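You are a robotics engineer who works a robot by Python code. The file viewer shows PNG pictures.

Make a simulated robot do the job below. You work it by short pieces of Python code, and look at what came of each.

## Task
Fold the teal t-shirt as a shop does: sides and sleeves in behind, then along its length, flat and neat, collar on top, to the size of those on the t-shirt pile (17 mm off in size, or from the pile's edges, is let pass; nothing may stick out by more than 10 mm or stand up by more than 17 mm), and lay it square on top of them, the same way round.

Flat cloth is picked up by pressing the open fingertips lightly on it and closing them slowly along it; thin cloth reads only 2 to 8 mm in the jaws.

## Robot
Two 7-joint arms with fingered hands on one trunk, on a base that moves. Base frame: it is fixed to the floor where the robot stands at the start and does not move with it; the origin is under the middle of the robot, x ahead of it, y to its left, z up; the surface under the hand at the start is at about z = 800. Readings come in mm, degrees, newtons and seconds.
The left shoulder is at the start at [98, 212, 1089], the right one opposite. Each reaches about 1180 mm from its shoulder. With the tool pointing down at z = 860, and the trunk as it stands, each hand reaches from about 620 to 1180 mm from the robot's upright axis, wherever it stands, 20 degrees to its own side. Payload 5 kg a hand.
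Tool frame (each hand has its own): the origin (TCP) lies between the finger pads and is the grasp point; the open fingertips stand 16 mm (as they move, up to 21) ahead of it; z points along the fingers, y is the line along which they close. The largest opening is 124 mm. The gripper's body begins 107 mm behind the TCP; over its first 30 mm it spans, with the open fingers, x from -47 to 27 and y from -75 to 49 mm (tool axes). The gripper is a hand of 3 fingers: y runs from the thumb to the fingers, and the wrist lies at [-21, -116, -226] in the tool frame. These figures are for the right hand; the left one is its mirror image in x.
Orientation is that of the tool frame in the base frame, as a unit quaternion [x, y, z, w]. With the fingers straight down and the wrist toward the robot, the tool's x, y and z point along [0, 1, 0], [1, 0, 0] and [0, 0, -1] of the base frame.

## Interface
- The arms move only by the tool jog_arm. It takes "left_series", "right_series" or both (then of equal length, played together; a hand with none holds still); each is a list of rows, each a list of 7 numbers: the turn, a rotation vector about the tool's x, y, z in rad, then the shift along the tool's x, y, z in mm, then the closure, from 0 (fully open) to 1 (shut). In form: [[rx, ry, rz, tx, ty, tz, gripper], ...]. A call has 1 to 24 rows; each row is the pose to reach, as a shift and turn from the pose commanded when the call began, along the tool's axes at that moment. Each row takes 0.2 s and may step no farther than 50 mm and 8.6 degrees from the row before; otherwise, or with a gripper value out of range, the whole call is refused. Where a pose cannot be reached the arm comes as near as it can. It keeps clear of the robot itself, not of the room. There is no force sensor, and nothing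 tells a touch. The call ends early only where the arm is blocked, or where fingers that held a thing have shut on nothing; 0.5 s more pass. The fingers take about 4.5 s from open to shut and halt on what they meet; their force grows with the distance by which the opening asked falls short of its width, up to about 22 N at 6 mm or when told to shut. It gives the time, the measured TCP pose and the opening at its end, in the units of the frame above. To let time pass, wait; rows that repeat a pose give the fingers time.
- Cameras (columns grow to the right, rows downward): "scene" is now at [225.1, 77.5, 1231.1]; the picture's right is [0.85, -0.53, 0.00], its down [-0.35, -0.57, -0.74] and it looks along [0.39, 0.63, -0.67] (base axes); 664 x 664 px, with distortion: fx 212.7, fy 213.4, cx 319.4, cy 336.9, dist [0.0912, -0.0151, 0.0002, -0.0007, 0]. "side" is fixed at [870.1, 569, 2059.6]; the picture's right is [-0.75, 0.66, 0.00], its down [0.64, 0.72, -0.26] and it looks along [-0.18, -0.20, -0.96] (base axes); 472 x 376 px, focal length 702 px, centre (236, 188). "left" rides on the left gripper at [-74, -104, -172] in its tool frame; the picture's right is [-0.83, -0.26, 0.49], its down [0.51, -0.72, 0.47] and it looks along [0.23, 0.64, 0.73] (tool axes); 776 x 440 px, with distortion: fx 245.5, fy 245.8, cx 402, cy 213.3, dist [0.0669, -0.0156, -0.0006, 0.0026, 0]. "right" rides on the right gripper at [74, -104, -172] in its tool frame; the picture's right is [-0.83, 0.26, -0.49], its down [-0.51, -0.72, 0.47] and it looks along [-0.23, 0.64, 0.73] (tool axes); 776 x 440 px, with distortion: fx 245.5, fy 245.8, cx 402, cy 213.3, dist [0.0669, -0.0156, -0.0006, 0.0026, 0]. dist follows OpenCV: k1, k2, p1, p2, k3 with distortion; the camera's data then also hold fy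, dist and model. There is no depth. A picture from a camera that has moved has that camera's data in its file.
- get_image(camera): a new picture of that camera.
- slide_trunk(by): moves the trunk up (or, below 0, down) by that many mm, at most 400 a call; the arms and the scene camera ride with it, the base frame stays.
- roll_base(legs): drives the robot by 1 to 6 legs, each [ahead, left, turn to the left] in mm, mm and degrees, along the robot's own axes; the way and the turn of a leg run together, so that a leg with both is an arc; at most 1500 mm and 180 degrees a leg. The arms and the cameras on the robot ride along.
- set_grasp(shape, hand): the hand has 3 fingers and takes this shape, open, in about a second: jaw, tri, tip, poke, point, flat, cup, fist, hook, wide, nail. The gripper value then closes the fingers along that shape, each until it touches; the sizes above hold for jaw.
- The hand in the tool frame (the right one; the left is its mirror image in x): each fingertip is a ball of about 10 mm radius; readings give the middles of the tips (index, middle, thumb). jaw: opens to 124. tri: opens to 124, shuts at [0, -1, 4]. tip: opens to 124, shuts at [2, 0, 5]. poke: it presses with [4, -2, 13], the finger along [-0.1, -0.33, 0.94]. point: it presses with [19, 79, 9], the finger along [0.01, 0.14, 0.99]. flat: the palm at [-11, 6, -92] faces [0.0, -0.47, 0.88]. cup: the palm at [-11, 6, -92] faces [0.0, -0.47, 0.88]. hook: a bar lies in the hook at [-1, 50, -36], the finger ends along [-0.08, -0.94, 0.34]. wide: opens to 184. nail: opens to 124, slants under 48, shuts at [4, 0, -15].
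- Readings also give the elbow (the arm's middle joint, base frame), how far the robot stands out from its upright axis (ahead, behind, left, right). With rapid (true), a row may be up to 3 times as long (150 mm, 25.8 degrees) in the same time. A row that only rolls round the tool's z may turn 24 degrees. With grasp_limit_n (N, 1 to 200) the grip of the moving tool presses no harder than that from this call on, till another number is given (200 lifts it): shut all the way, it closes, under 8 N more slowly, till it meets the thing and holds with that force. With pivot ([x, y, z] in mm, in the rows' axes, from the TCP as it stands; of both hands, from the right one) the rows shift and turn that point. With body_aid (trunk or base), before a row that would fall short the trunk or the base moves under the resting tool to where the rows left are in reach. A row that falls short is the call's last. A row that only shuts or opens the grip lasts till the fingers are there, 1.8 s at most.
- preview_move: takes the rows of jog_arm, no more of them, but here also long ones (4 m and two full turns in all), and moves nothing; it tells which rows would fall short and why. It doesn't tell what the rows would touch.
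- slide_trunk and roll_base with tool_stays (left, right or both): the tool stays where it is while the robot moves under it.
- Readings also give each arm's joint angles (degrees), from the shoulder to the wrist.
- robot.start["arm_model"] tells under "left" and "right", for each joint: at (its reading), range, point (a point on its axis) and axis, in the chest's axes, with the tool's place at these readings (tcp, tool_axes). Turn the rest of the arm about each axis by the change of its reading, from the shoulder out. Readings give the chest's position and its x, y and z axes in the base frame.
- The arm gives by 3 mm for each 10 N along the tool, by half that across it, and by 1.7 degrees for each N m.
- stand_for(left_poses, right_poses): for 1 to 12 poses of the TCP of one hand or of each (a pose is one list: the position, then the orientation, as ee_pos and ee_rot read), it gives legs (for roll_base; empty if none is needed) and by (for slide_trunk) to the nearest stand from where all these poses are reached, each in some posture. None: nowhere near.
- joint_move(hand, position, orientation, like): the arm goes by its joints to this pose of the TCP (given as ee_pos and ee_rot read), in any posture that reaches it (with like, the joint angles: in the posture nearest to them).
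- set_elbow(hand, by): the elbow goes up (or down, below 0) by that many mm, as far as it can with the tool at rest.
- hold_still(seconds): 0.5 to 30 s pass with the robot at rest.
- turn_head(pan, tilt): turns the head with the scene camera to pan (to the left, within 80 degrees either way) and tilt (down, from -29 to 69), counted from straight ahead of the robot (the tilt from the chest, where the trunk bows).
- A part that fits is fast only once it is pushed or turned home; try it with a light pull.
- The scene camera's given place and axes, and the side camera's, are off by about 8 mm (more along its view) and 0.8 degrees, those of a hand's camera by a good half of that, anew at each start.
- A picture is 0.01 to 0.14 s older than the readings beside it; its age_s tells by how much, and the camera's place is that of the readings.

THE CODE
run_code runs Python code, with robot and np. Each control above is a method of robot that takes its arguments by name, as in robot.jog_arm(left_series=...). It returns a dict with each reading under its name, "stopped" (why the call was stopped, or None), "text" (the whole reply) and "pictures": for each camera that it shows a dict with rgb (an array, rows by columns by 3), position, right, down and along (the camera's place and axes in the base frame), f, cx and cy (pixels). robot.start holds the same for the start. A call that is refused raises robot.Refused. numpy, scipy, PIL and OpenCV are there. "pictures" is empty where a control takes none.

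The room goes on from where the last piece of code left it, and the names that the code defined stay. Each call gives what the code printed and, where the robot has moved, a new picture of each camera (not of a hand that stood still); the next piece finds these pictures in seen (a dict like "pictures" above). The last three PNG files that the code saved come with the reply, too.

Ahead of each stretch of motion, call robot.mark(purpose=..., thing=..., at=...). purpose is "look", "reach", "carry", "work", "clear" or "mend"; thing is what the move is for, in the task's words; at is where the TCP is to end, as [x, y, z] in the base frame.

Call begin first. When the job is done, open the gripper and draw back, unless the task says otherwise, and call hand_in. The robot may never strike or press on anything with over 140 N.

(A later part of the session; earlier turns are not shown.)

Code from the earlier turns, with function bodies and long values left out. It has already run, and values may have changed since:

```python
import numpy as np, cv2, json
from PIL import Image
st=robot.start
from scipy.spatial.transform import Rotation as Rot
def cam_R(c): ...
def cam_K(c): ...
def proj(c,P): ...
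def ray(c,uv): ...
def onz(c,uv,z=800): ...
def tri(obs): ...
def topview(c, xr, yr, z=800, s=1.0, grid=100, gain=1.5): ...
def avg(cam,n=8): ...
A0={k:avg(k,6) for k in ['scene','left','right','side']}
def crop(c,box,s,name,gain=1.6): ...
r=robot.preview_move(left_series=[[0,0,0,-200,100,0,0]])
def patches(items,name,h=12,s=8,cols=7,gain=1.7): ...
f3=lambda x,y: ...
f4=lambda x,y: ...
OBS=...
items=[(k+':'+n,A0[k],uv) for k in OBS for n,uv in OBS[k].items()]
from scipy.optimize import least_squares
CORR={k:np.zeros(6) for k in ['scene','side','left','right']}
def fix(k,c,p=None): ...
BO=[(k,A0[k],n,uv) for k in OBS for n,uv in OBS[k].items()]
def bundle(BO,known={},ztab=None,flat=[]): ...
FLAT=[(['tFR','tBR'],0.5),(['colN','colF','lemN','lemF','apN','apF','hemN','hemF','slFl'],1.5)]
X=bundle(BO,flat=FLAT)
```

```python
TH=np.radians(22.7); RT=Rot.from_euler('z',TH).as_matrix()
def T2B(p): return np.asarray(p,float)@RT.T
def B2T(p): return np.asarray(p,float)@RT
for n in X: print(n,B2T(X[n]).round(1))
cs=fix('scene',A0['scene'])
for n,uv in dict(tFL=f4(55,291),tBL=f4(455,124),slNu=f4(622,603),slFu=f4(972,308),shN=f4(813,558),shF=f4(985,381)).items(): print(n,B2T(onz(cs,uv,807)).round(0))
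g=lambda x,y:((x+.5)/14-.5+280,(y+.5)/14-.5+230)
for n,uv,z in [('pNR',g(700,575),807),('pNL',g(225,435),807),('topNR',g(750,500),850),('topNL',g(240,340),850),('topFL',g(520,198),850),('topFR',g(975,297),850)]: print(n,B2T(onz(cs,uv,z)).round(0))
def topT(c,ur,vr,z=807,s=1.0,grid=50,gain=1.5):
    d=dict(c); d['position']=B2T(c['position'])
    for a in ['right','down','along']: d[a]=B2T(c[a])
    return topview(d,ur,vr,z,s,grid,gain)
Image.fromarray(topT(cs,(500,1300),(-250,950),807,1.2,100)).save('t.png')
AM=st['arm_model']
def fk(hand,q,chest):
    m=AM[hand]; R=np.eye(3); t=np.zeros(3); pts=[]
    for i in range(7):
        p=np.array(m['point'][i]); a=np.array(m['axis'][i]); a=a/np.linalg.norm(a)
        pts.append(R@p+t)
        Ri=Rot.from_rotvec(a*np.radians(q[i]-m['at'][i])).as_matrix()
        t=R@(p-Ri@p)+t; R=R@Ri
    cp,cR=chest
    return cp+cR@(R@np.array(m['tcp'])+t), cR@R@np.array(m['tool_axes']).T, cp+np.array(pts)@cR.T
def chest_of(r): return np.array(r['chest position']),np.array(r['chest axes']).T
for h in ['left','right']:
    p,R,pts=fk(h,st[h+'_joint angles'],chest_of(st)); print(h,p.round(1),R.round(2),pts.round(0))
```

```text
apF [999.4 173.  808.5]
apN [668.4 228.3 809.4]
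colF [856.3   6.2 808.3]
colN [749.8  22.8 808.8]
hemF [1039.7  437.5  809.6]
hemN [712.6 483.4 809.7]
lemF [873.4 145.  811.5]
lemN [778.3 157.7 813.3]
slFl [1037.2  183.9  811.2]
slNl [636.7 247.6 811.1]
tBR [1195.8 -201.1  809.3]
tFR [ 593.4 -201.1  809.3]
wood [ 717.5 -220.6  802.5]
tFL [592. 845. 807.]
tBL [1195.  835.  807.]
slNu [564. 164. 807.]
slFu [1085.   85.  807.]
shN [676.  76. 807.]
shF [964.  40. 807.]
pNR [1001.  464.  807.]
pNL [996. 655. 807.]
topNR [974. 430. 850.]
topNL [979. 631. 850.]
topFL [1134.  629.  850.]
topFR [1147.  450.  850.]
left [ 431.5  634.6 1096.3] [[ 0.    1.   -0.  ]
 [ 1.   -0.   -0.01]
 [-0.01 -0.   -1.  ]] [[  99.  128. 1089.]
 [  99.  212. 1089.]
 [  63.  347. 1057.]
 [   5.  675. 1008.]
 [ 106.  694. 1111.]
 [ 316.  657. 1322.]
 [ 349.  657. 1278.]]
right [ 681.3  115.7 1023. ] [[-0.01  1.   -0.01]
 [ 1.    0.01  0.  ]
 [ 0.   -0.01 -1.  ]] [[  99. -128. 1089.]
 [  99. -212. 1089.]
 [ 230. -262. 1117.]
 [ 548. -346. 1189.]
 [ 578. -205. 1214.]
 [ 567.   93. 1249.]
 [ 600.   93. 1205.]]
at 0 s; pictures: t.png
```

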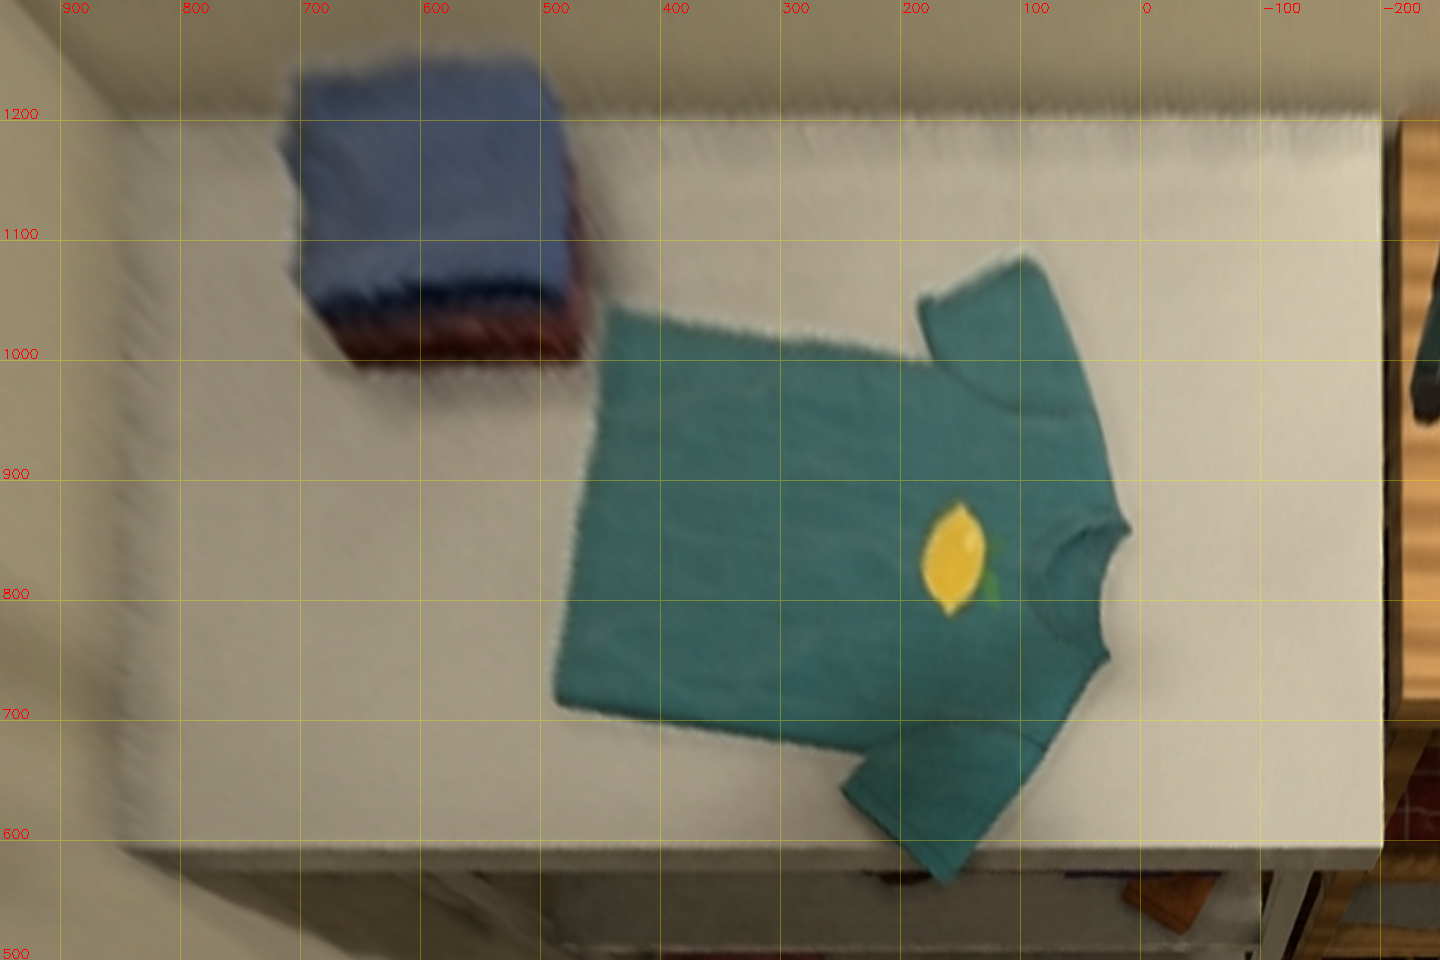

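```python
RD=np.array([[0,1,0],[1,0,0],[0,0,-1.]]).T   # tool axes (columns) fingers down, wrist toward -u
def ori(yaw=0,pitch=0,roll=0):
    # table frame; yaw to the left; pitch>0: fingers point ahead (away from the wrist); roll about tool y
    return Rot.from_euler('z',yaw,degrees=True).as_matrix()@Rot.from_euler('y',-pitch,degrees=True).as_matrix()@Rot.from_euler('x',roll,degrees=True).as_matrix()@RD
def poseB(p,R): return list(T2B(p))+list(Rot.from_matrix(RT@R).as_quat())
L=[poseB([1020,410,815],ori(-8)),poseB([1080,340,1260],ori(0,20)),poseB([700,350,880],ori()),poseB([800,350,825],ori())]
Rr=[poseB([1055,105,815],ori(-8)),poseB([1080,30,1360],ori(0,20)),poseB([660,40,960],ori()),poseB([880,40,825],ori())]
print(robot.stand_for(left_poses=L,right_poses=Rr)['text'])
def ik(hand,p,R,chest,q0,elb=None,w=0.02):
    m=AM[hand]; lo,hi=np.array(m['range']).T
    def res(q):
        P,RR,pts=fk(hand,q,chest)
        r=list(P-p)+list(Rot.from_matrix(RR@R.T).as_rotvec()*300)
        r+=list((q-q0)*0.01)
        if elb is not None: r+=list((pts[3]-elb)*w)
        return np.array(r)
    s=least_squares(res,np.clip(q0,lo+1,hi-1),bounds=(lo,hi))
    P,RR,pts=fk(hand,s.x,chest)
    return s.x,np.linalg.norm(s.fun[:6]),pts
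def chestT(u,v,hd,z=1300,pitch=20,fw=50):
    Rz=Rot.from_euler('z',hd,degrees=True).as_matrix()
    return np.array([u,v,0])+Rz@np.array([fw,0,z]),Rz@Rot.from_euler('y',pitch,degrees=True).as_matrix()
ch=chestT(120,20,5)
for h,PP in [('left',L),('right',Rr)]:
    q=np.array(st[h+'_joint angles'])
    for P in PP:
        q,e,pts=ik(h,B2T(P[:3]),RT.T@Rot.from_quat(P[3:]).as_matrix(),ch,q)
        print(h,B2T(P[:3]).round(0),round(e,1),q.round(0),'elbow',pts[3].round(0))
```

```text
legs: [[225.0, 0.0, 0.0], [0.0, 0.0, 30.0]]
by: 100.0
left [1020.  410.  815.] 0.0 [-66. 145.  45.  67.  94. -17.  26.] elbow [ 555.  524. 1296.]
left [1080.  340. 1260.] 0.0 [-36. 143.  50.  81.  76. -33.  54.] elbow [ 490.  529. 1500.]
left [700. 350. 880.] 0.0 [-55. 115.  45. 127.  32. -49.  84.] elbow [ 353.  679. 1325.]
left [800. 350. 825.] 0.0 [-62. 126.  48. 111.  34. -41.  85.] elbow [ 439.  634. 1309.]
right [1055.  105.  815.] 0.0 [  98.   14. -103.   63.   48.  -59.   81.] elbow [ 673. -224. 1187.]
right [1080.   30. 1360.] 0.0 [129.  28. -91.  80.  57. -71.  62.] elbow [ 637. -340. 1438.]
right [660.  40. 960.] 0.0 [ 106.   37. -103.  137.   41.  -93.  107.] elbow [ 629. -410. 1257.]
right [880.  40. 825.] 0.0 [ 100.   33. -107.  101.   37.  -67.   92.] elbow [ 638. -376. 1207.]
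at 0 s; pictures: scene, side
```

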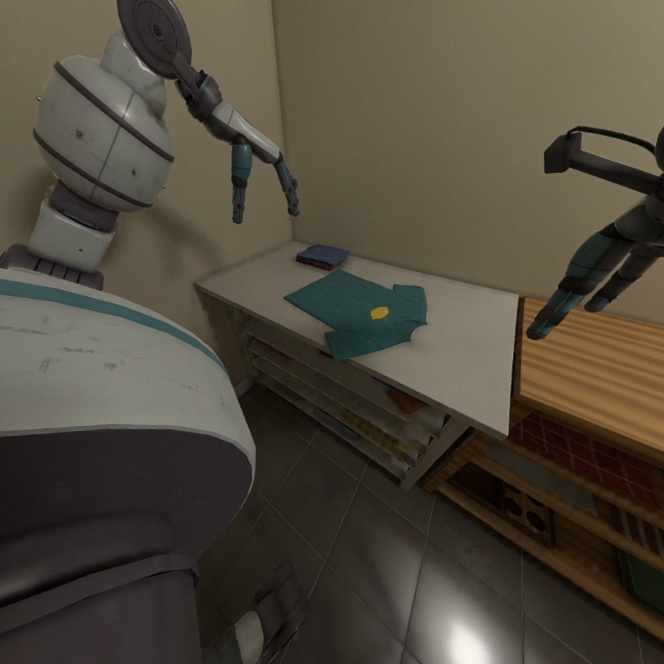

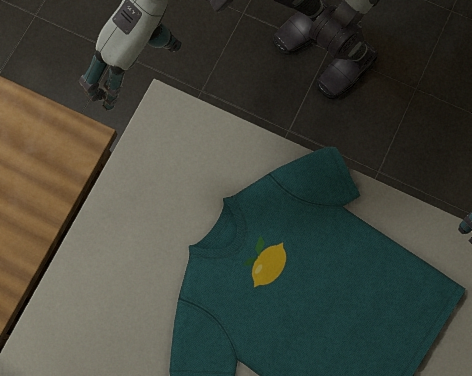

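```python
def show(r):
    print('t',r['t'],'stopped:',r['stopped'])
    for h in ['left','right']:
        print(h,'T',B2T(r[h+'_ee_pos']).round(1),'w',r[h+'_width'],'elbowT',B2T(r[h+'_elbow']).round(0),'q',r[h+'_joint angles'],'tips',r[h+'_fingertips'])
robot.mark(purpose='reach',thing='teal t-shirt',at=list(T2B([1020,410,900])))
r=robot.slide_trunk(by=180); print(r['text'])
r=robot.roll_base(legs=[[160,15,28]]); print(r['text'])
r=robot.turn_head(pan=18,tilt=18); show(r)
LAST=r
```

```text
t: 2.8
left_ee_pos: [433.0, 635.1, 1274.6]
left_ee_rot: [0.708, 0.706, -0.002, 0.001]
left_width: 123.6
left_shape: jaw
left_fingertips: [[-8.8, 70.7, 4.7], [16.0, 71.2, 5.7], [-0.4, -72.3, 1.3]]
left_joint angles: [13.8, 71.3, 63.7, 113.9, 84.3, -107.8, 7.5]
left_elbow: [58.0, 675.2, 1142.1]
right_ee_pos: [682.2, 116.4, 1202.0]
right_ee_rot: [0.703, 0.711, 0.001, -0.006]
right_width: 123.6
right_shape: jaw
right_fingertips: [[9.2, 70.4, 3.9], [-16.1, 71.6, 5.2], [-0.2, -72.0, 2.1]]
right_joint angles: [106.3, 13.6, -59.8, 106.6, 49.2, -112.7, 71.9]
right_elbow: [535.1, -293.9, 1213.1]
trunk travel left (down, up): [-458.0, 106.0]
robot x, y, heading: [-1.6, 2.0, 0.2]
stands out: [780.0, 260.0, 760.0, 370.0]
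chest position: [48.3, 0.5, 1273.9]
chest axes: [[0.907, -0.0003, -0.4212], [0.0002, 1.0, -0.0003], [0.4212, 0.0002, 0.907]]
head pan, tilt: [58.2, 42.4]
t: 5.2
left_ee_pos: [234.8, 814.8, 1276.5]
left_ee_rot: [0.517, 0.856, -0.003, 0.001]
left_width: 123.6
left_shape: jaw
left_fingertips: [[-8.8, 70.7, 4.7], [16.0, 71.2, 5.7], [-0.4, -72.3, 1.3]]
left_joint angles: [13.8, 71.5, 63.7, 113.8, 84.4, -107.8, 7.6]
left_elbow: [-115.0, 676.9, 1143.1]
right_ee_pos: [696.9, 472.0, 1203.3]
right_ee_rot: [0.512, 0.859, -0.002, -0.003]
right_width: 123.6
right_shape: jaw
right_fingertips: [[9.2, 70.4, 3.9], [-16.1, 71.6, 5.2], [-0.2, -72.0, 2.1]]
right_joint angles: [106.5, 13.5, -59.9, 106.5, 49.4, -113.0, 71.8]
right_elbow: [759.0, 41.9, 1214.1]
trunk travel left (down, up): [-458.0, 106.0]
robot x, y, heading: [148.9, 49.9, 27.8]
stands out: [780.0, 260.0, 760.0, 370.0]
chest position: [190.5, 74.0, 1273.9]
chest axes: [[0.8026, 0.4231, -0.4205], [-0.4663, 0.8846, 0.0], [0.372, 0.1961, 0.9073]]
head pan, tilt: [58.2, 42.4]
t 6.6 stopped: None
left T [ 531.3  661.  1276.6] w 123.6 elbowT [ 155.  669. 1143.] q [13.8, 71.5, 63.8, 113.8, 84.4, -107.8, 7.6] tips [[-8.8, 70.7, 4.7], [16.0, 71.2, 5.7], [-0.4, -72.3, 1.3]]
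right T [ 825.2  166.4 1203.4] w 123.6 elbowT [ 716. -254. 1214.] q [106.5, 13.5, -59.9, 106.5, 49.4, -113.0, 71.8] tips [[9.2, 70.4, 3.9], [-16.1, 71.6, 5.2], [-0.2, -72.0, 2.1]]
at 7 s; pictures: scene, right, left, side
```

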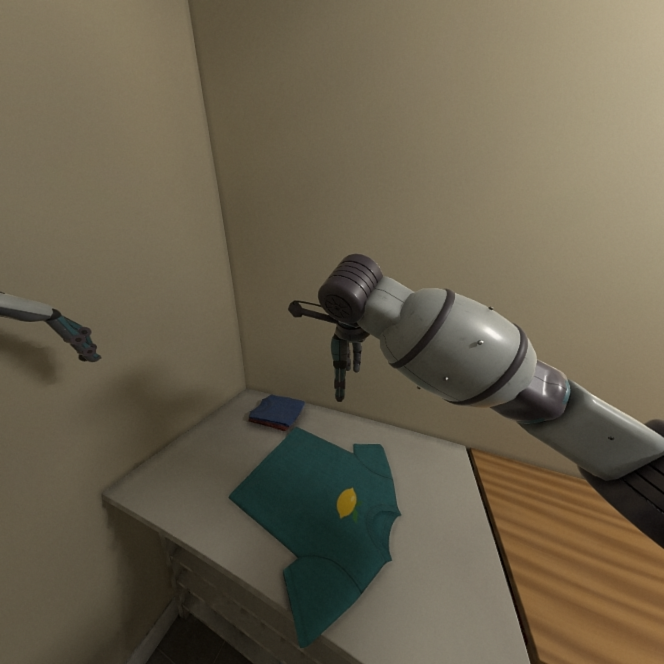

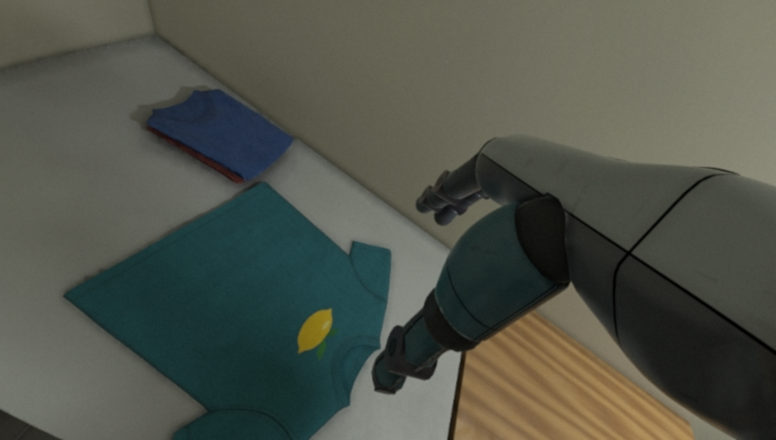

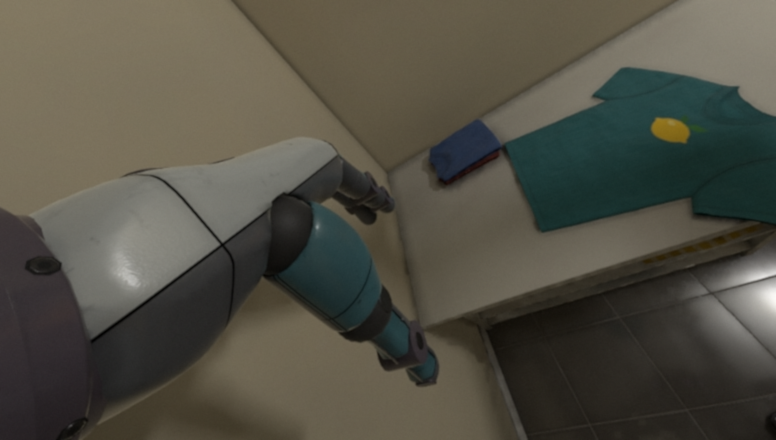

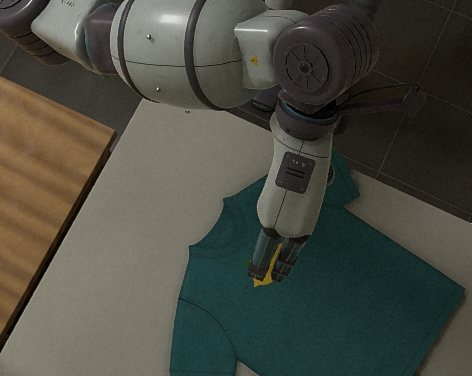

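```python
A1={k:avg(k,6) for k in ['scene','left','right','side']}
def refine(c,uv,h=3):
    return uv
items=[];PRED={}
for k in ['scene','left','right']:
    PRED[k]={}
    for n in X:
        if n=='wood': continue
        uv=proj(fix(k,A1[k]),X[n])
        H,W=A1[k]['rgb'].shape[:2]
        if 2<uv[0]<W-2 and 2<uv[1]<H-2: PRED[k][n]=uv; items.append((k+':'+n,A1[k],uv))
patches(items,'p.png')
crop(A1['right'],(120,70,320,210),7,'pr.png',2.2)
crop(A1['left'],(410,105,530,200),11,'pl.png',2.2)
```

```text
at 7 s; pictures: p.png, pr.png, pl.png
```

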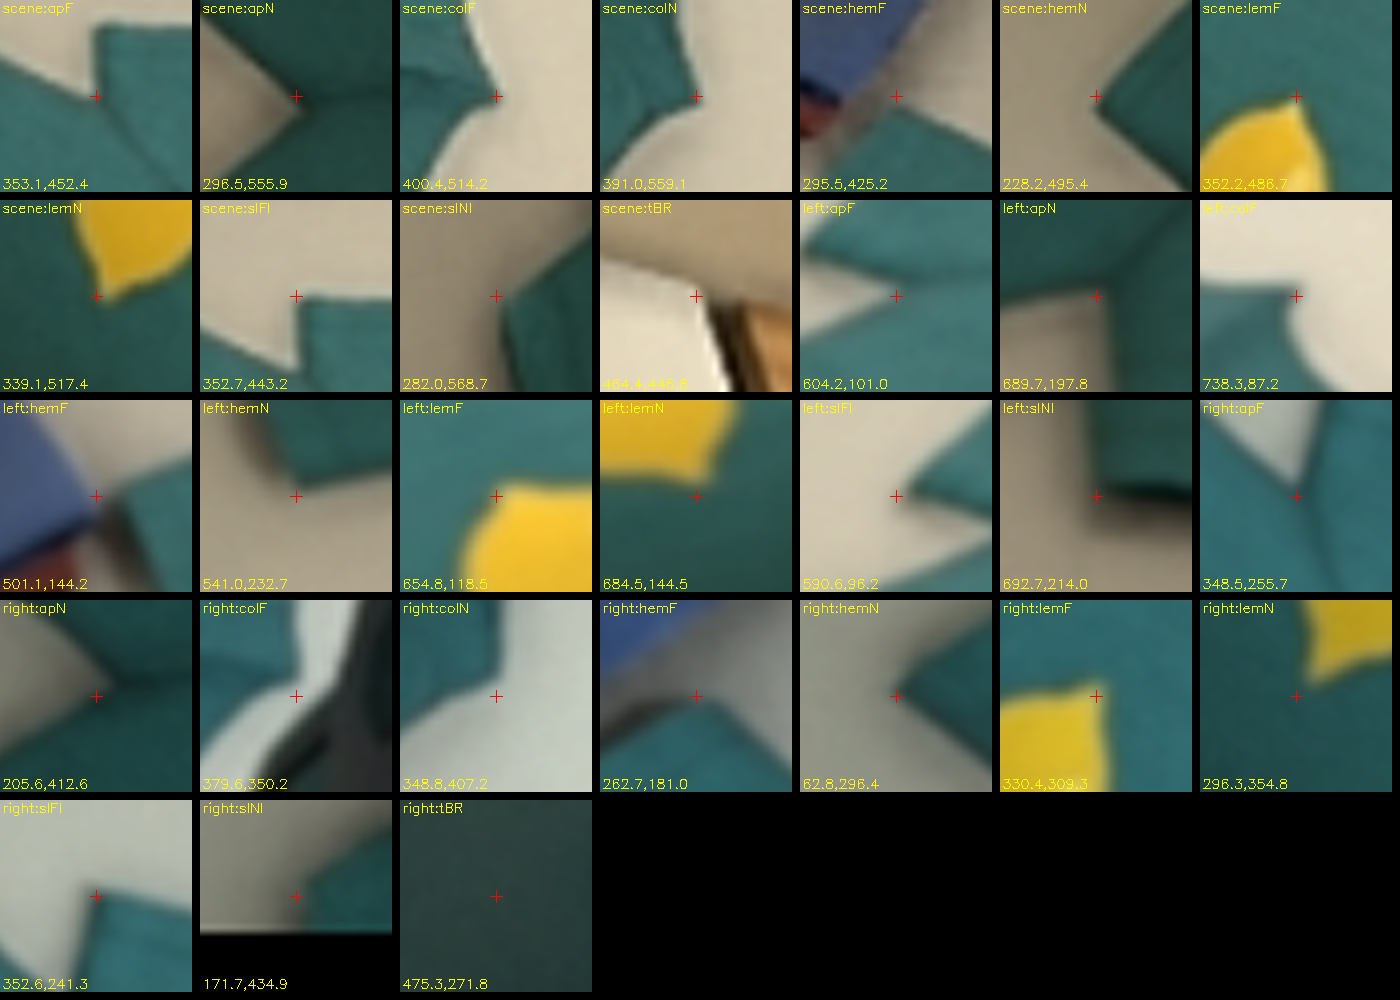

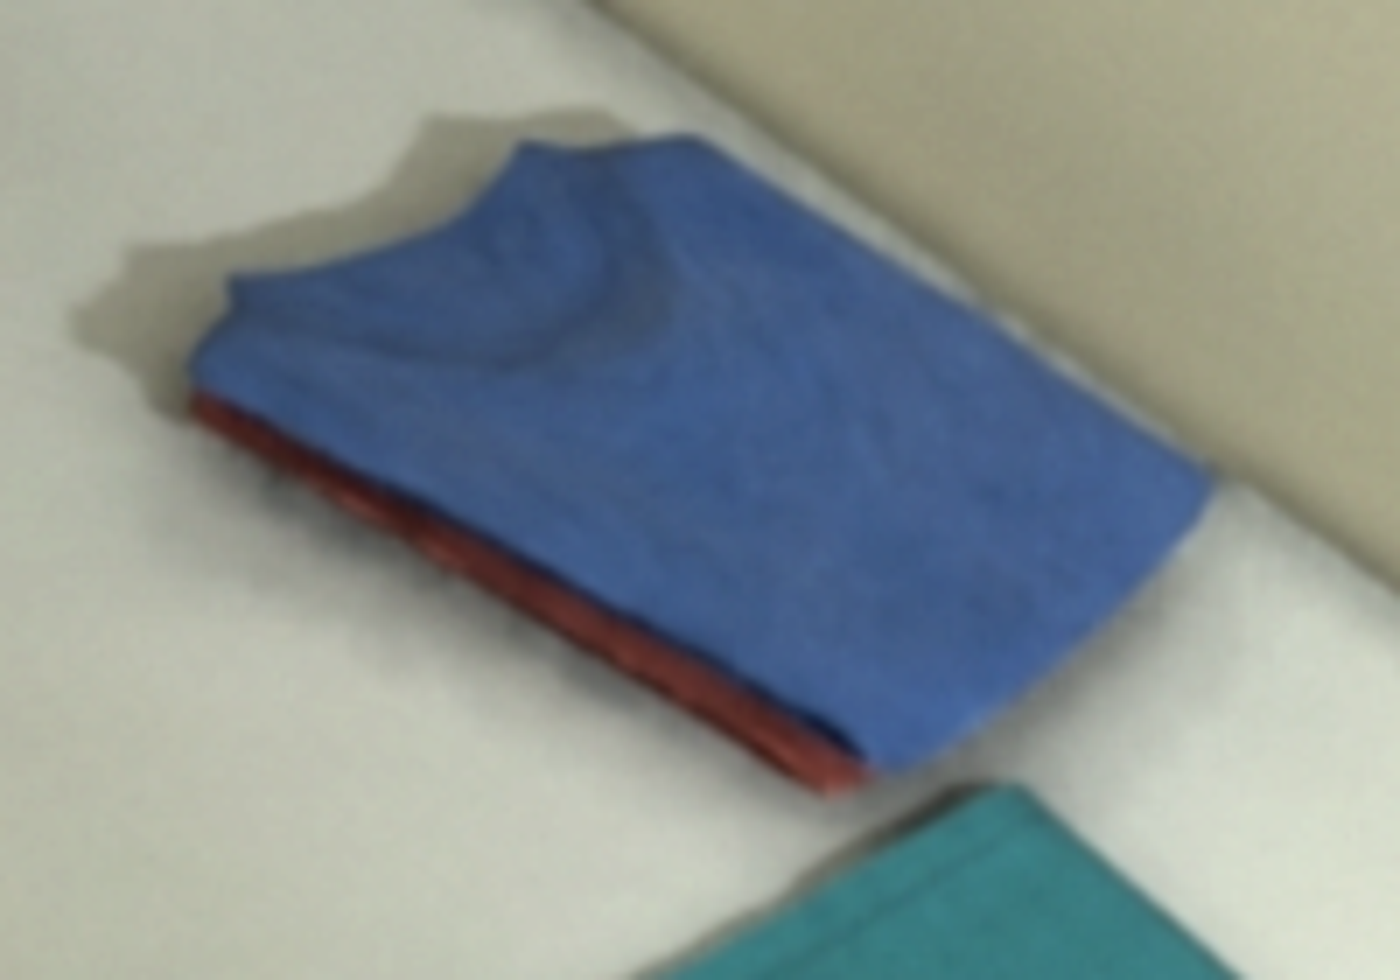

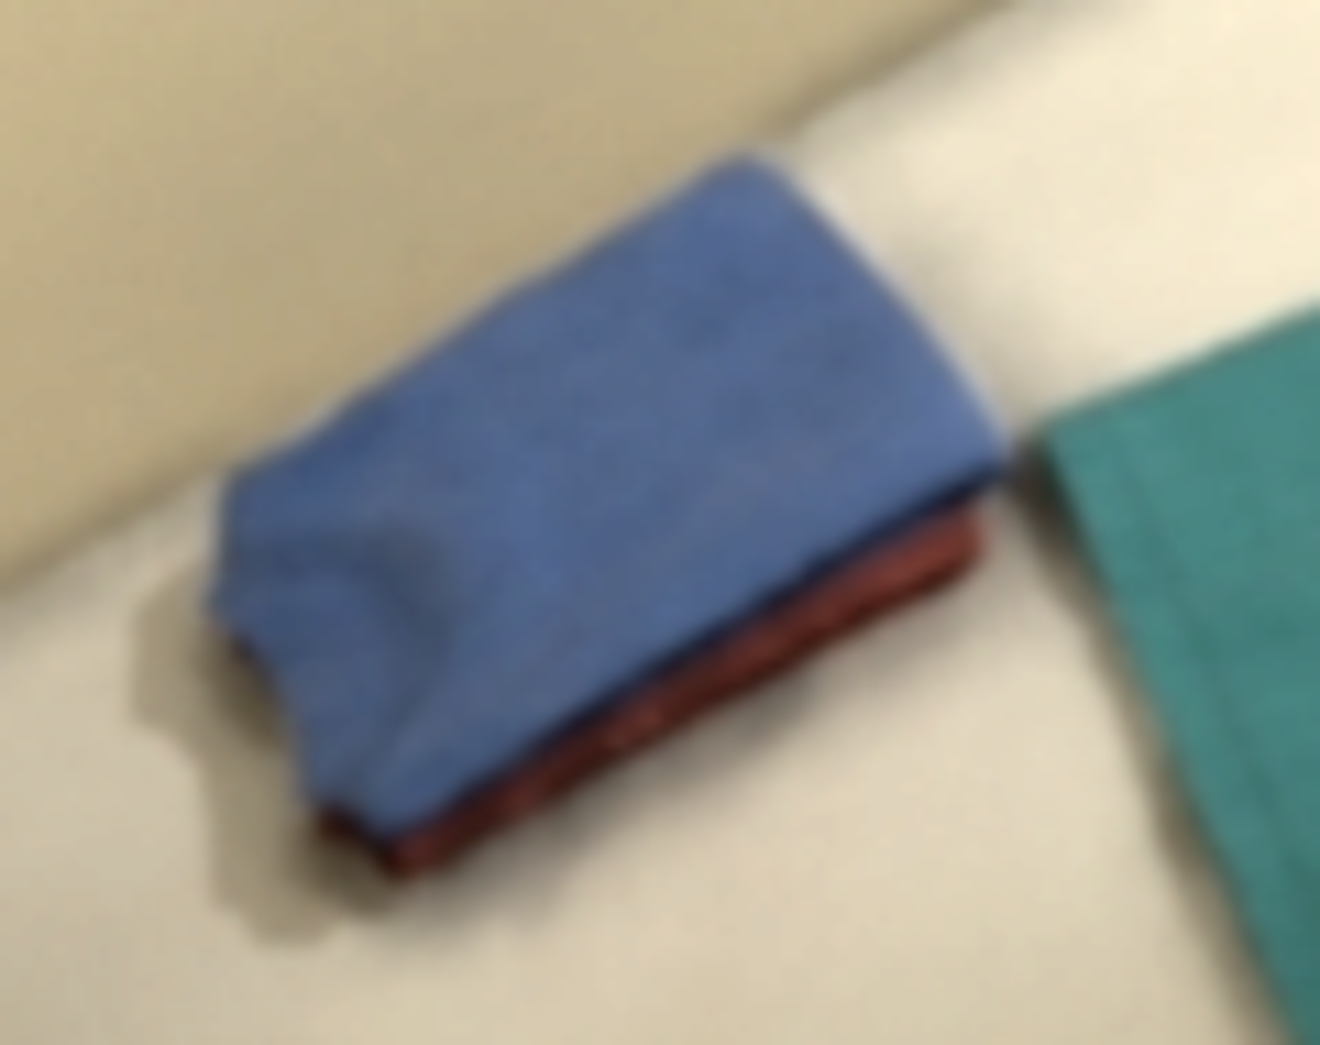

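```python
D={'scene':dict(apF=(2,8),apN=(8,13),colF=(4,7),colN=(6,8),hemF=(1,8),hemN=(0,13),lemF=(1,2),lemN=(9,6),slFl=(3,2),tBR=(4,-7)),
'left':dict(apF=(-3,-8),apN=(10,-8),colF=(6,-10),hemF=(22,-8),hemN=(5,-6),lemF=(5,-14),lemN=(15,-12),slFl=(5,-3),slNl=(10,-6)),
'right':dict(apF=(0,-6),apN=(19,-11),colF=(4,-14),colN=(6,-13),hemF=(8,-1),hemN=(-4,-2),lemF=(8,-14),lemN=(14,-13),slFl=(-5,-9))}
for k in D:
    for n,d in D[k].items(): BO.append((k,A1[k],n,PRED[k][n]+np.array(d)/8))
gr=lambda x,y:((x+.5)/7-.5+120,(y+.5)/7-.5+70)
gl=lambda x,y:((x+.5)/11-.5+410,(y+.5)/11-.5+105)
PO=dict(pColN=((230,274),(312,812)),pColF=((523,141),(205,605)),pShF=((693,133),(228,478)),pShN=((188,368),(392,842)),pFR=((1219,472),(750,148)),pNR=((880,778),(1015,470)),pRedNR=((830,800),(982,570)))
for n,(a,b) in PO.items(): BO+= [('right',A1['right'],n,gr(*a)),('left',A1['left'],n,gl(*b))]
BO+=[('scene',A1['scene'],'tFL',(102.5,491.5)),('scene',A0['scene'],'tFL',f4(55,291))]
FLAT=[(['tFR','tBR','tFL'],0.7),(['colN','colF','lemN','lemF','apN','apF','hemN','hemF','slFl'],1.5)]
X=bundle(BO,flat=FLAT)
for n in X: print(n,B2T(X[n]).round(1))
zt=np.mean([X[n][2] for n in ['pColN','pColF','pShF','pShN','pFR','pNR']])
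ims=[topT(fix(k,A1[k]),(930,1230),(400,720),zt,2,50,2.2) for k in ['right','left','scene']]+[topT(fix('scene',A0['scene']),(930,1230),(400,720),zt,2,50,2.2)]
Image.fromarray(np.vstack([np.hstack(ims[:2]),np.hstack(ims[2:])])).save('t.png')
Image.fromarray(topT(fix('right',A1['right']),(550,1250),(-100,750),806,1.6,50,1.8)).save('t2.png')
```

```text
scene [ 0.02 -0.51 -0.65] [-4.4 -1.2 -8.2]
side [0.33 0.1  0.02] [-2.8  0.9 -2.6]
left [-0.1   0.63 -0.05] [ 2.   1.6 -5. ]
right [ 0.47 -0.1   0.2 ] [-4.3 -3.2  5.8]
rms 0.3576034151784461
apF [1001.4  175.7  807.9]
apN [669.5 230.4 809.3]
colF [858.    9.  807.7]
colN [751.   25.6 808.9]
hemF [1038.9  436.9  811.3]
hemN [712.7 486.6 810.9]
lemF [875.3 147.7 811.8]
lemN [779.6 159.9 814.4]
pColF [1120.8  672.3  839.3]
pColN [1021.9  667.6  836.7]
pFR [1175.1  461.8  844.5]
pNR [1000.   451.8  838.8]
pRedNR [999.8 467.7 809. ]
pShF [1159.1  648.1  847.5]
pShN [990.4 647.2 838. ]
slFl [1039.4  186.5  810.5]
slNl [637.4 250.3 811.4]
tBR [1201.8 -200.8  807. ]
tFL [600.7 858.  806.8]
tFR [ 594.4 -198.8  806.9]
wood [ 718.9 -218.8  800. ]
at 7 s; pictures: t.png, t2.png
```

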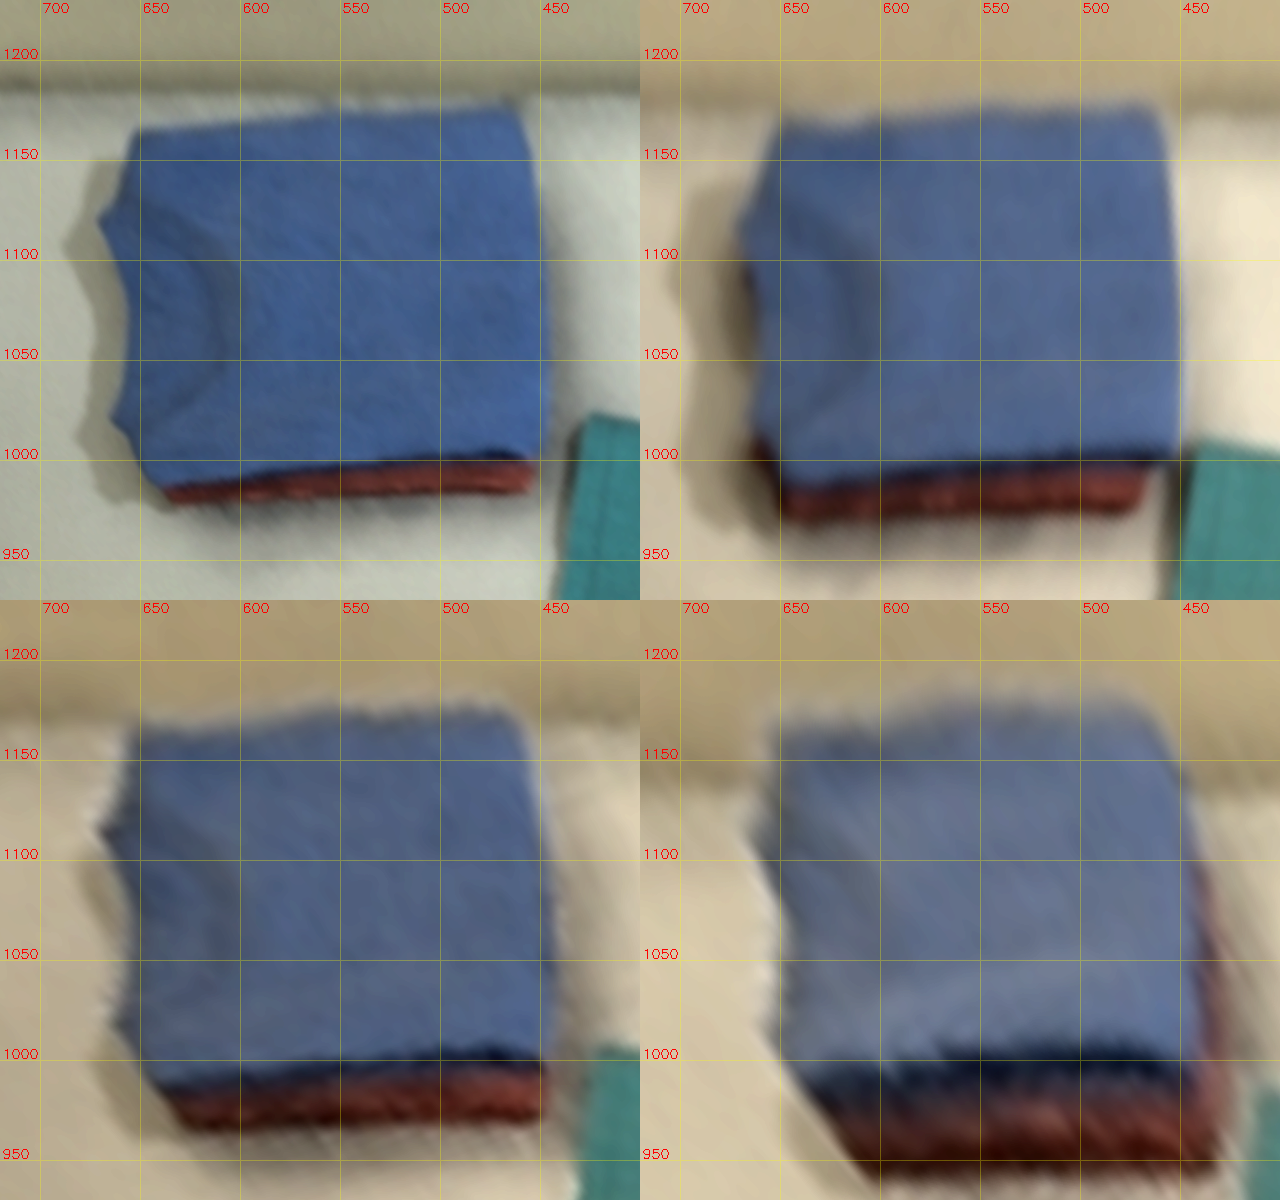

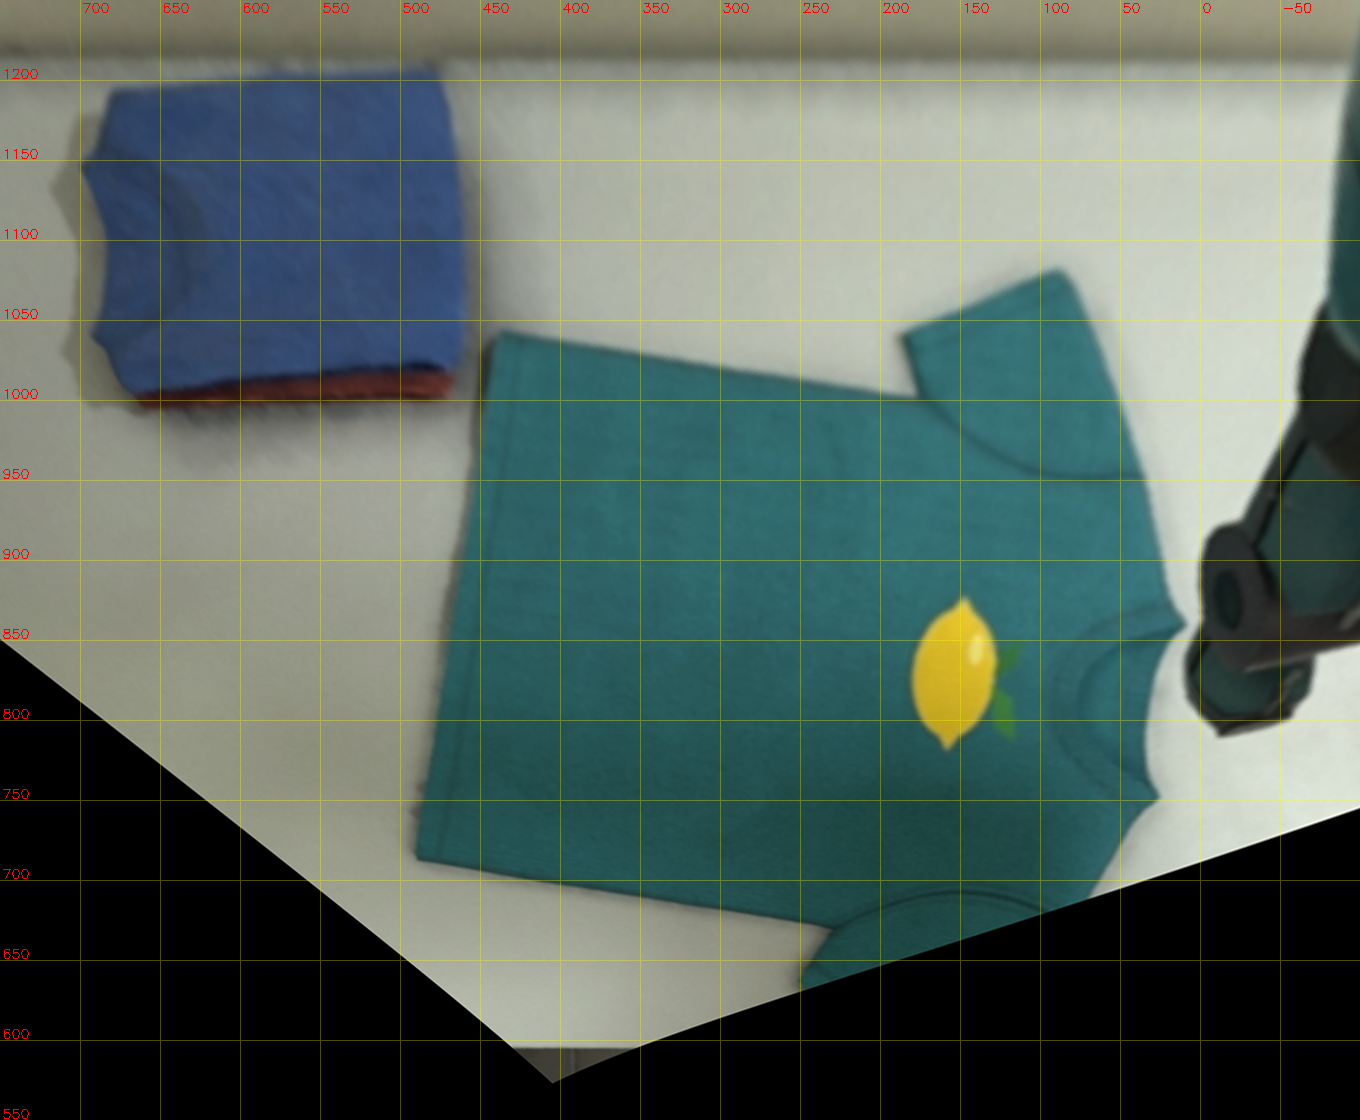

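```python
from scipy.spatial.transform import Slerp
from scipy.interpolate import CubicSpline, PchipInterpolator
HS=['left','right']
def meas(r,h): return B2T(r[h+'_ee_pos']),RT.T@Rot.from_quat(r[h+'_ee_rot']).as_matrix()
CMD={h:[*meas(LAST,h),0.0] for h in HS}
def sync(h=None):
    for k in (HS if h is None else [h]): CMD[k][0],CMD[k][1]=meas(LAST,k)
def cl(w): return float(np.clip(1-w/124,0,1))
def rows_of(h,seq):
    p0,R0,_=CMD[h]
    return [[*map(float,Rot.from_matrix(R0.T@R).as_rotvec()),*map(float,R0.T@(np.asarray(p,float)-p0)),float(g)] for p,R,g in seq]
def ease(n,k=0.25):
    t=(np.arange(n)+0.5)/n; v=np.minimum(1,np.minimum(t,1-t)/k+0.15) if k>0 else np.ones(n)
    return np.cumsum(v)/v.sum()
def path(h,wps,n,k=0.25,ts=None,gs=None,start=None):
    # smooth path through waypoints (p,R,g) from the commanded pose
    W=[tuple(CMD[h]) if start is None else start]+list(wps)
    P=np.array([w[0] for w in W],float)
    if ts is None:
        d=[max(np.linalg.norm(P[i+1]-P[i]),np.degrees(Rot.from_matrix(W[i][1].T@W[i+1][1]).magnitude())*5,1e-3) for i in range(len(W)-1)]
        ts=np.r_[0,np.cumsum(d)]/sum(d)
    ts=np.array(ts,float); s=np.clip(ease(n,k),0,ts[-1])
    pp=PchipInterpolator(ts,P)(s); RR=Slerp(ts,Rot.from_matrix([w[1] for w in W]))(s).as_matrix()
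    gg=np.interp(s,ts,[w[2] for w in W]) if gs is None else np.broadcast_to(gs,(n,))
    return list(zip(pp,RR,gg))
def steps(h,seq):
    S=[tuple(CMD[h])]+list(seq)
    return round(max(np.linalg.norm(np.asarray(S[i+1][0])-S[i][0]) for i in range(len(seq))),1),round(max(np.degrees(Rot.from_matrix(S[i][1].T@S[i+1][1]).magnitude()) for i in range(len(seq))),1)
def prev(left=None,right=None):
    kw={h+'_series':rows_of(h,s) for h,s in [('left',left),('right',right)] if s is not None}
    print([steps(h,s) for h,s in [('left',left),('right',right)] if s is not None],robot.preview_move(**kw)['text'])
def go(left=None,right=None,quiet=False,**k):
    global LAST
    S={h:s for h,s in [('left',left),('right',right)] if s is not None}
    r=robot.jog_arm(**{h+'_series':rows_of(h,s) for h,s in S.items()},**k)
    for h,s in S.items(): CMD[h]=[np.array(s[-1][0],float),s[-1][1],float(s[-1][2])]
    LAST=r
    if not quiet or r['stopped']:
        print('t',r['t'],'stopped:',r['stopped'])
        for h in S:
            p,R=meas(r,h)
            print(' ',h,p.round(1),'err',(p-CMD[h][0]).round(1),np.degrees(Rot.from_matrix(R@CMD[h][1].T).as_rotvec()).round(1),'w',r[h+'_width'],'elb',B2T(r[h+'_elbow']).round(0),'q',np.round(r[h+'_joint angles']).tolist(),'tips',r[h+'_fingertips'])
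    if r['stopped']: print(r['text'])
    return r
def tipsT(r,h):
    p,R=meas(r,h); return p+np.array(r[h+'_fingertips'])@R.T
e1=np.array([0.989,-0.151,0]); e2=np.array([0.151,0.989,0]); ez=np.array([0,0,1.])
gL=np.array([1039,437,0])-37*e1-30*e2; gR=np.array([1085,83,0])-50*e1+12*e2
print(gL,gR)
R0=ori(-8.7)
sl=path('left',[([800,480,1080],ori(-3),cl(42)),(gL+ez*885,R0,cl(42))],19,gs=cl(42))
sr=path('right',[([990,110,1020],ori(-5),cl(42)),(gR+ez*885,R0,cl(42))],19,gs=cl(42))
prev(sl,sr)
```

```text
[997.877 412.917   0.   ] [1037.362  102.418    0.   ]
[(np.float64(43.5), np.float64(0.9)), (np.float64(26.6), np.float64(1.1))] every row is in reach
left fingertips at the last pose, as now bent (base frame): [[832.0, 774.0, 881.0], [826.0, 798.0, 880.0], [692.0, 748.0, 883.0]]
right fingertips at the last pose, as now bent (base frame): [[984.0, 520.0, 881.0], [991.0, 496.0, 880.0], [847.0, 477.0, 883.0]]
at 7 s; pictures: scene, side
```

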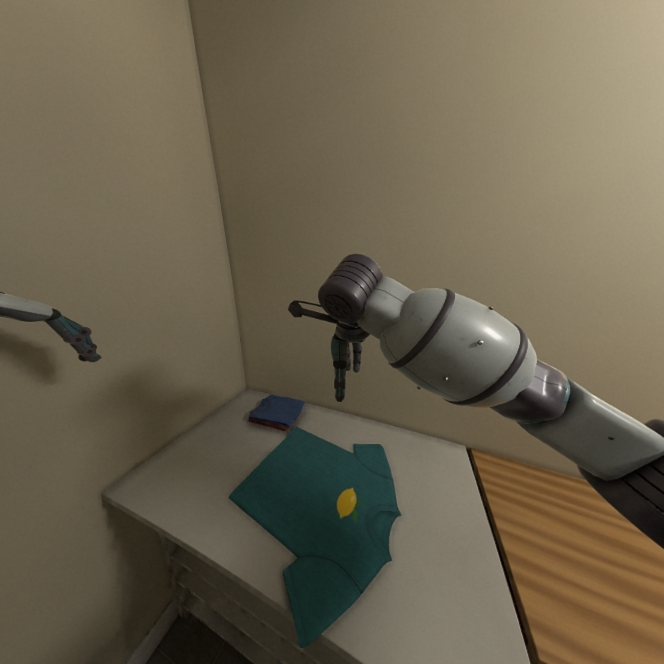

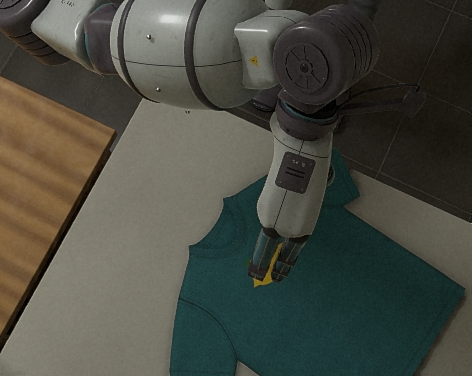

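```python
robot.mark(purpose='reach',thing='teal t-shirt',at=list(T2B(gL+ez*885)))
r=go(sl,sr)
print(r['chest position'],r['trunk travel left (down, up)'])
```

```text
t 10.9 stopped: None
  left [998.1 412.2 885. ] err [ 0.2 -0.8  0. ] [0.1 0.3 0.2] w 41.4 elb [ 528.  550. 1351.] q [-47.0, 137.0, 39.0, 82.0, 91.0, -21.0, 30.0] tips [[-8.1, 30.7, 5.3], [15.3, 30.8, 4.6], [0.1, -32.1, 3.6]]
  right [1037.3  102.4  884.4] err [-0.1  0.  -0.6] [ 0.1  0.2 -0.1] w 41.4 elb [ 692. -282. 1116.] q [95.0, 17.0, -79.0, 77.0, 35.0, -80.0, 75.0] tips [[7.4, 30.6, 4.9], [-14.8, 30.7, 4.6], [0.3, -32.1, 3.7]]
[190.4, 74.1, 1274.7] [-458.0, 106.0]
at 11 s; pictures: scene, right, left, side
```

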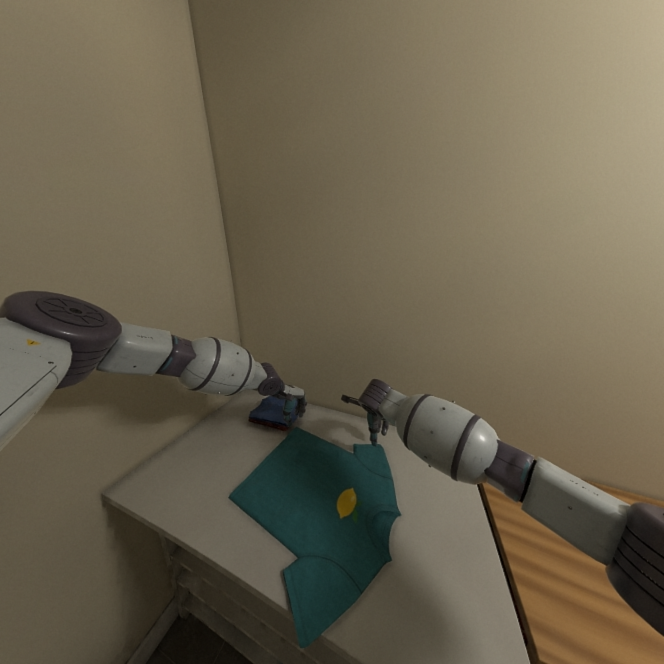

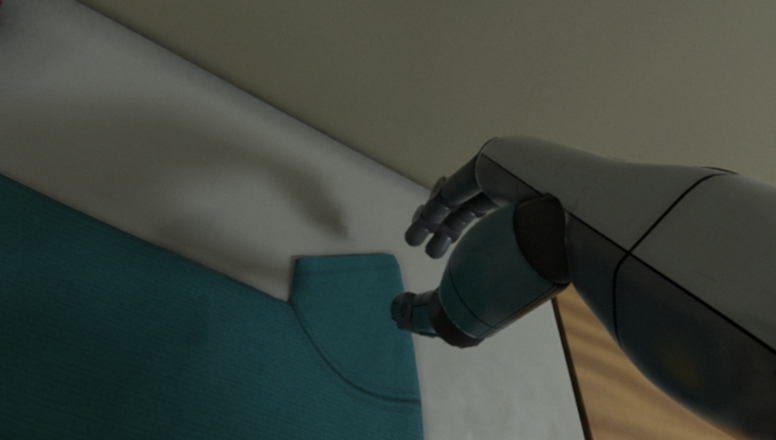

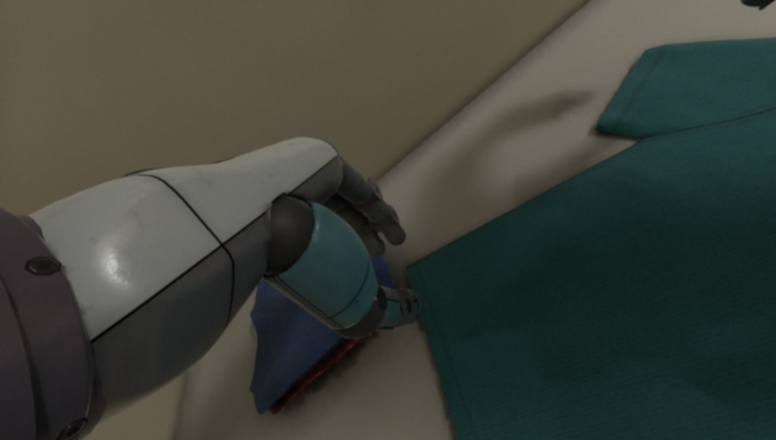

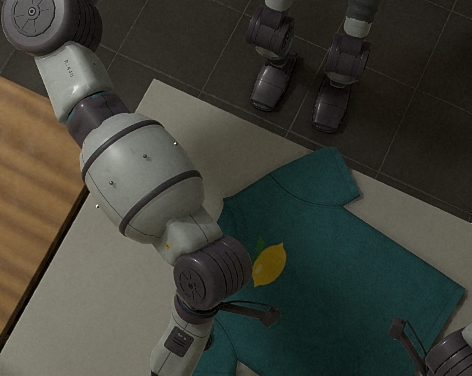

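```python
A2={k:avg(k,4) for k in ['left','right']}
def overlay(k,c,pts,box,s,name=None,gain=2.4,fixit=True,rad=10):
    im=np.clip(c['rgb'].astype(float)*gain,0,255).astype(np.uint8)
    im=np.array(Image.fromarray(im).crop(box).resize((int((box[2]-box[0])*s),int((box[3]-box[1])*s)),Image.BICUBIC))
    cc=fix(k,c) if fixit else c
    for P,col,rr in pts:
        PB=T2B(P); uv=proj(cc,PB); q=((uv-box[:2]+0.5)*s-0.5).astype(int)
        if rr: cv2.circle(im,tuple(map(int,q)),int(rr*c['f']/((PB-cc['position'])@cc['along'])*s),col,1)
        cv2.drawMarker(im,tuple(map(int,q)),col,cv2.MARKER_CROSS,8,1)
    if name: Image.fromarray(im).save(name)
    return im
for h,box in [('left',(340,190,500,350)),('right',(280,190,470,350))]:
    tp=tipsT(LAST,h)
    pts=[(t,(255,0,0),10) for t in tp]+[([t[0],t[1],810],(255,255,0),0) for t in tp]+[(B2T(X[n]),(0,255,0),0) for n in ['hemF','slFl','apF']]
    overlay(h,A2[h],pts,box,7,f'o_{h}.png')
```

```text
at 11 s; pictures: o_left.png, o_right.png
```

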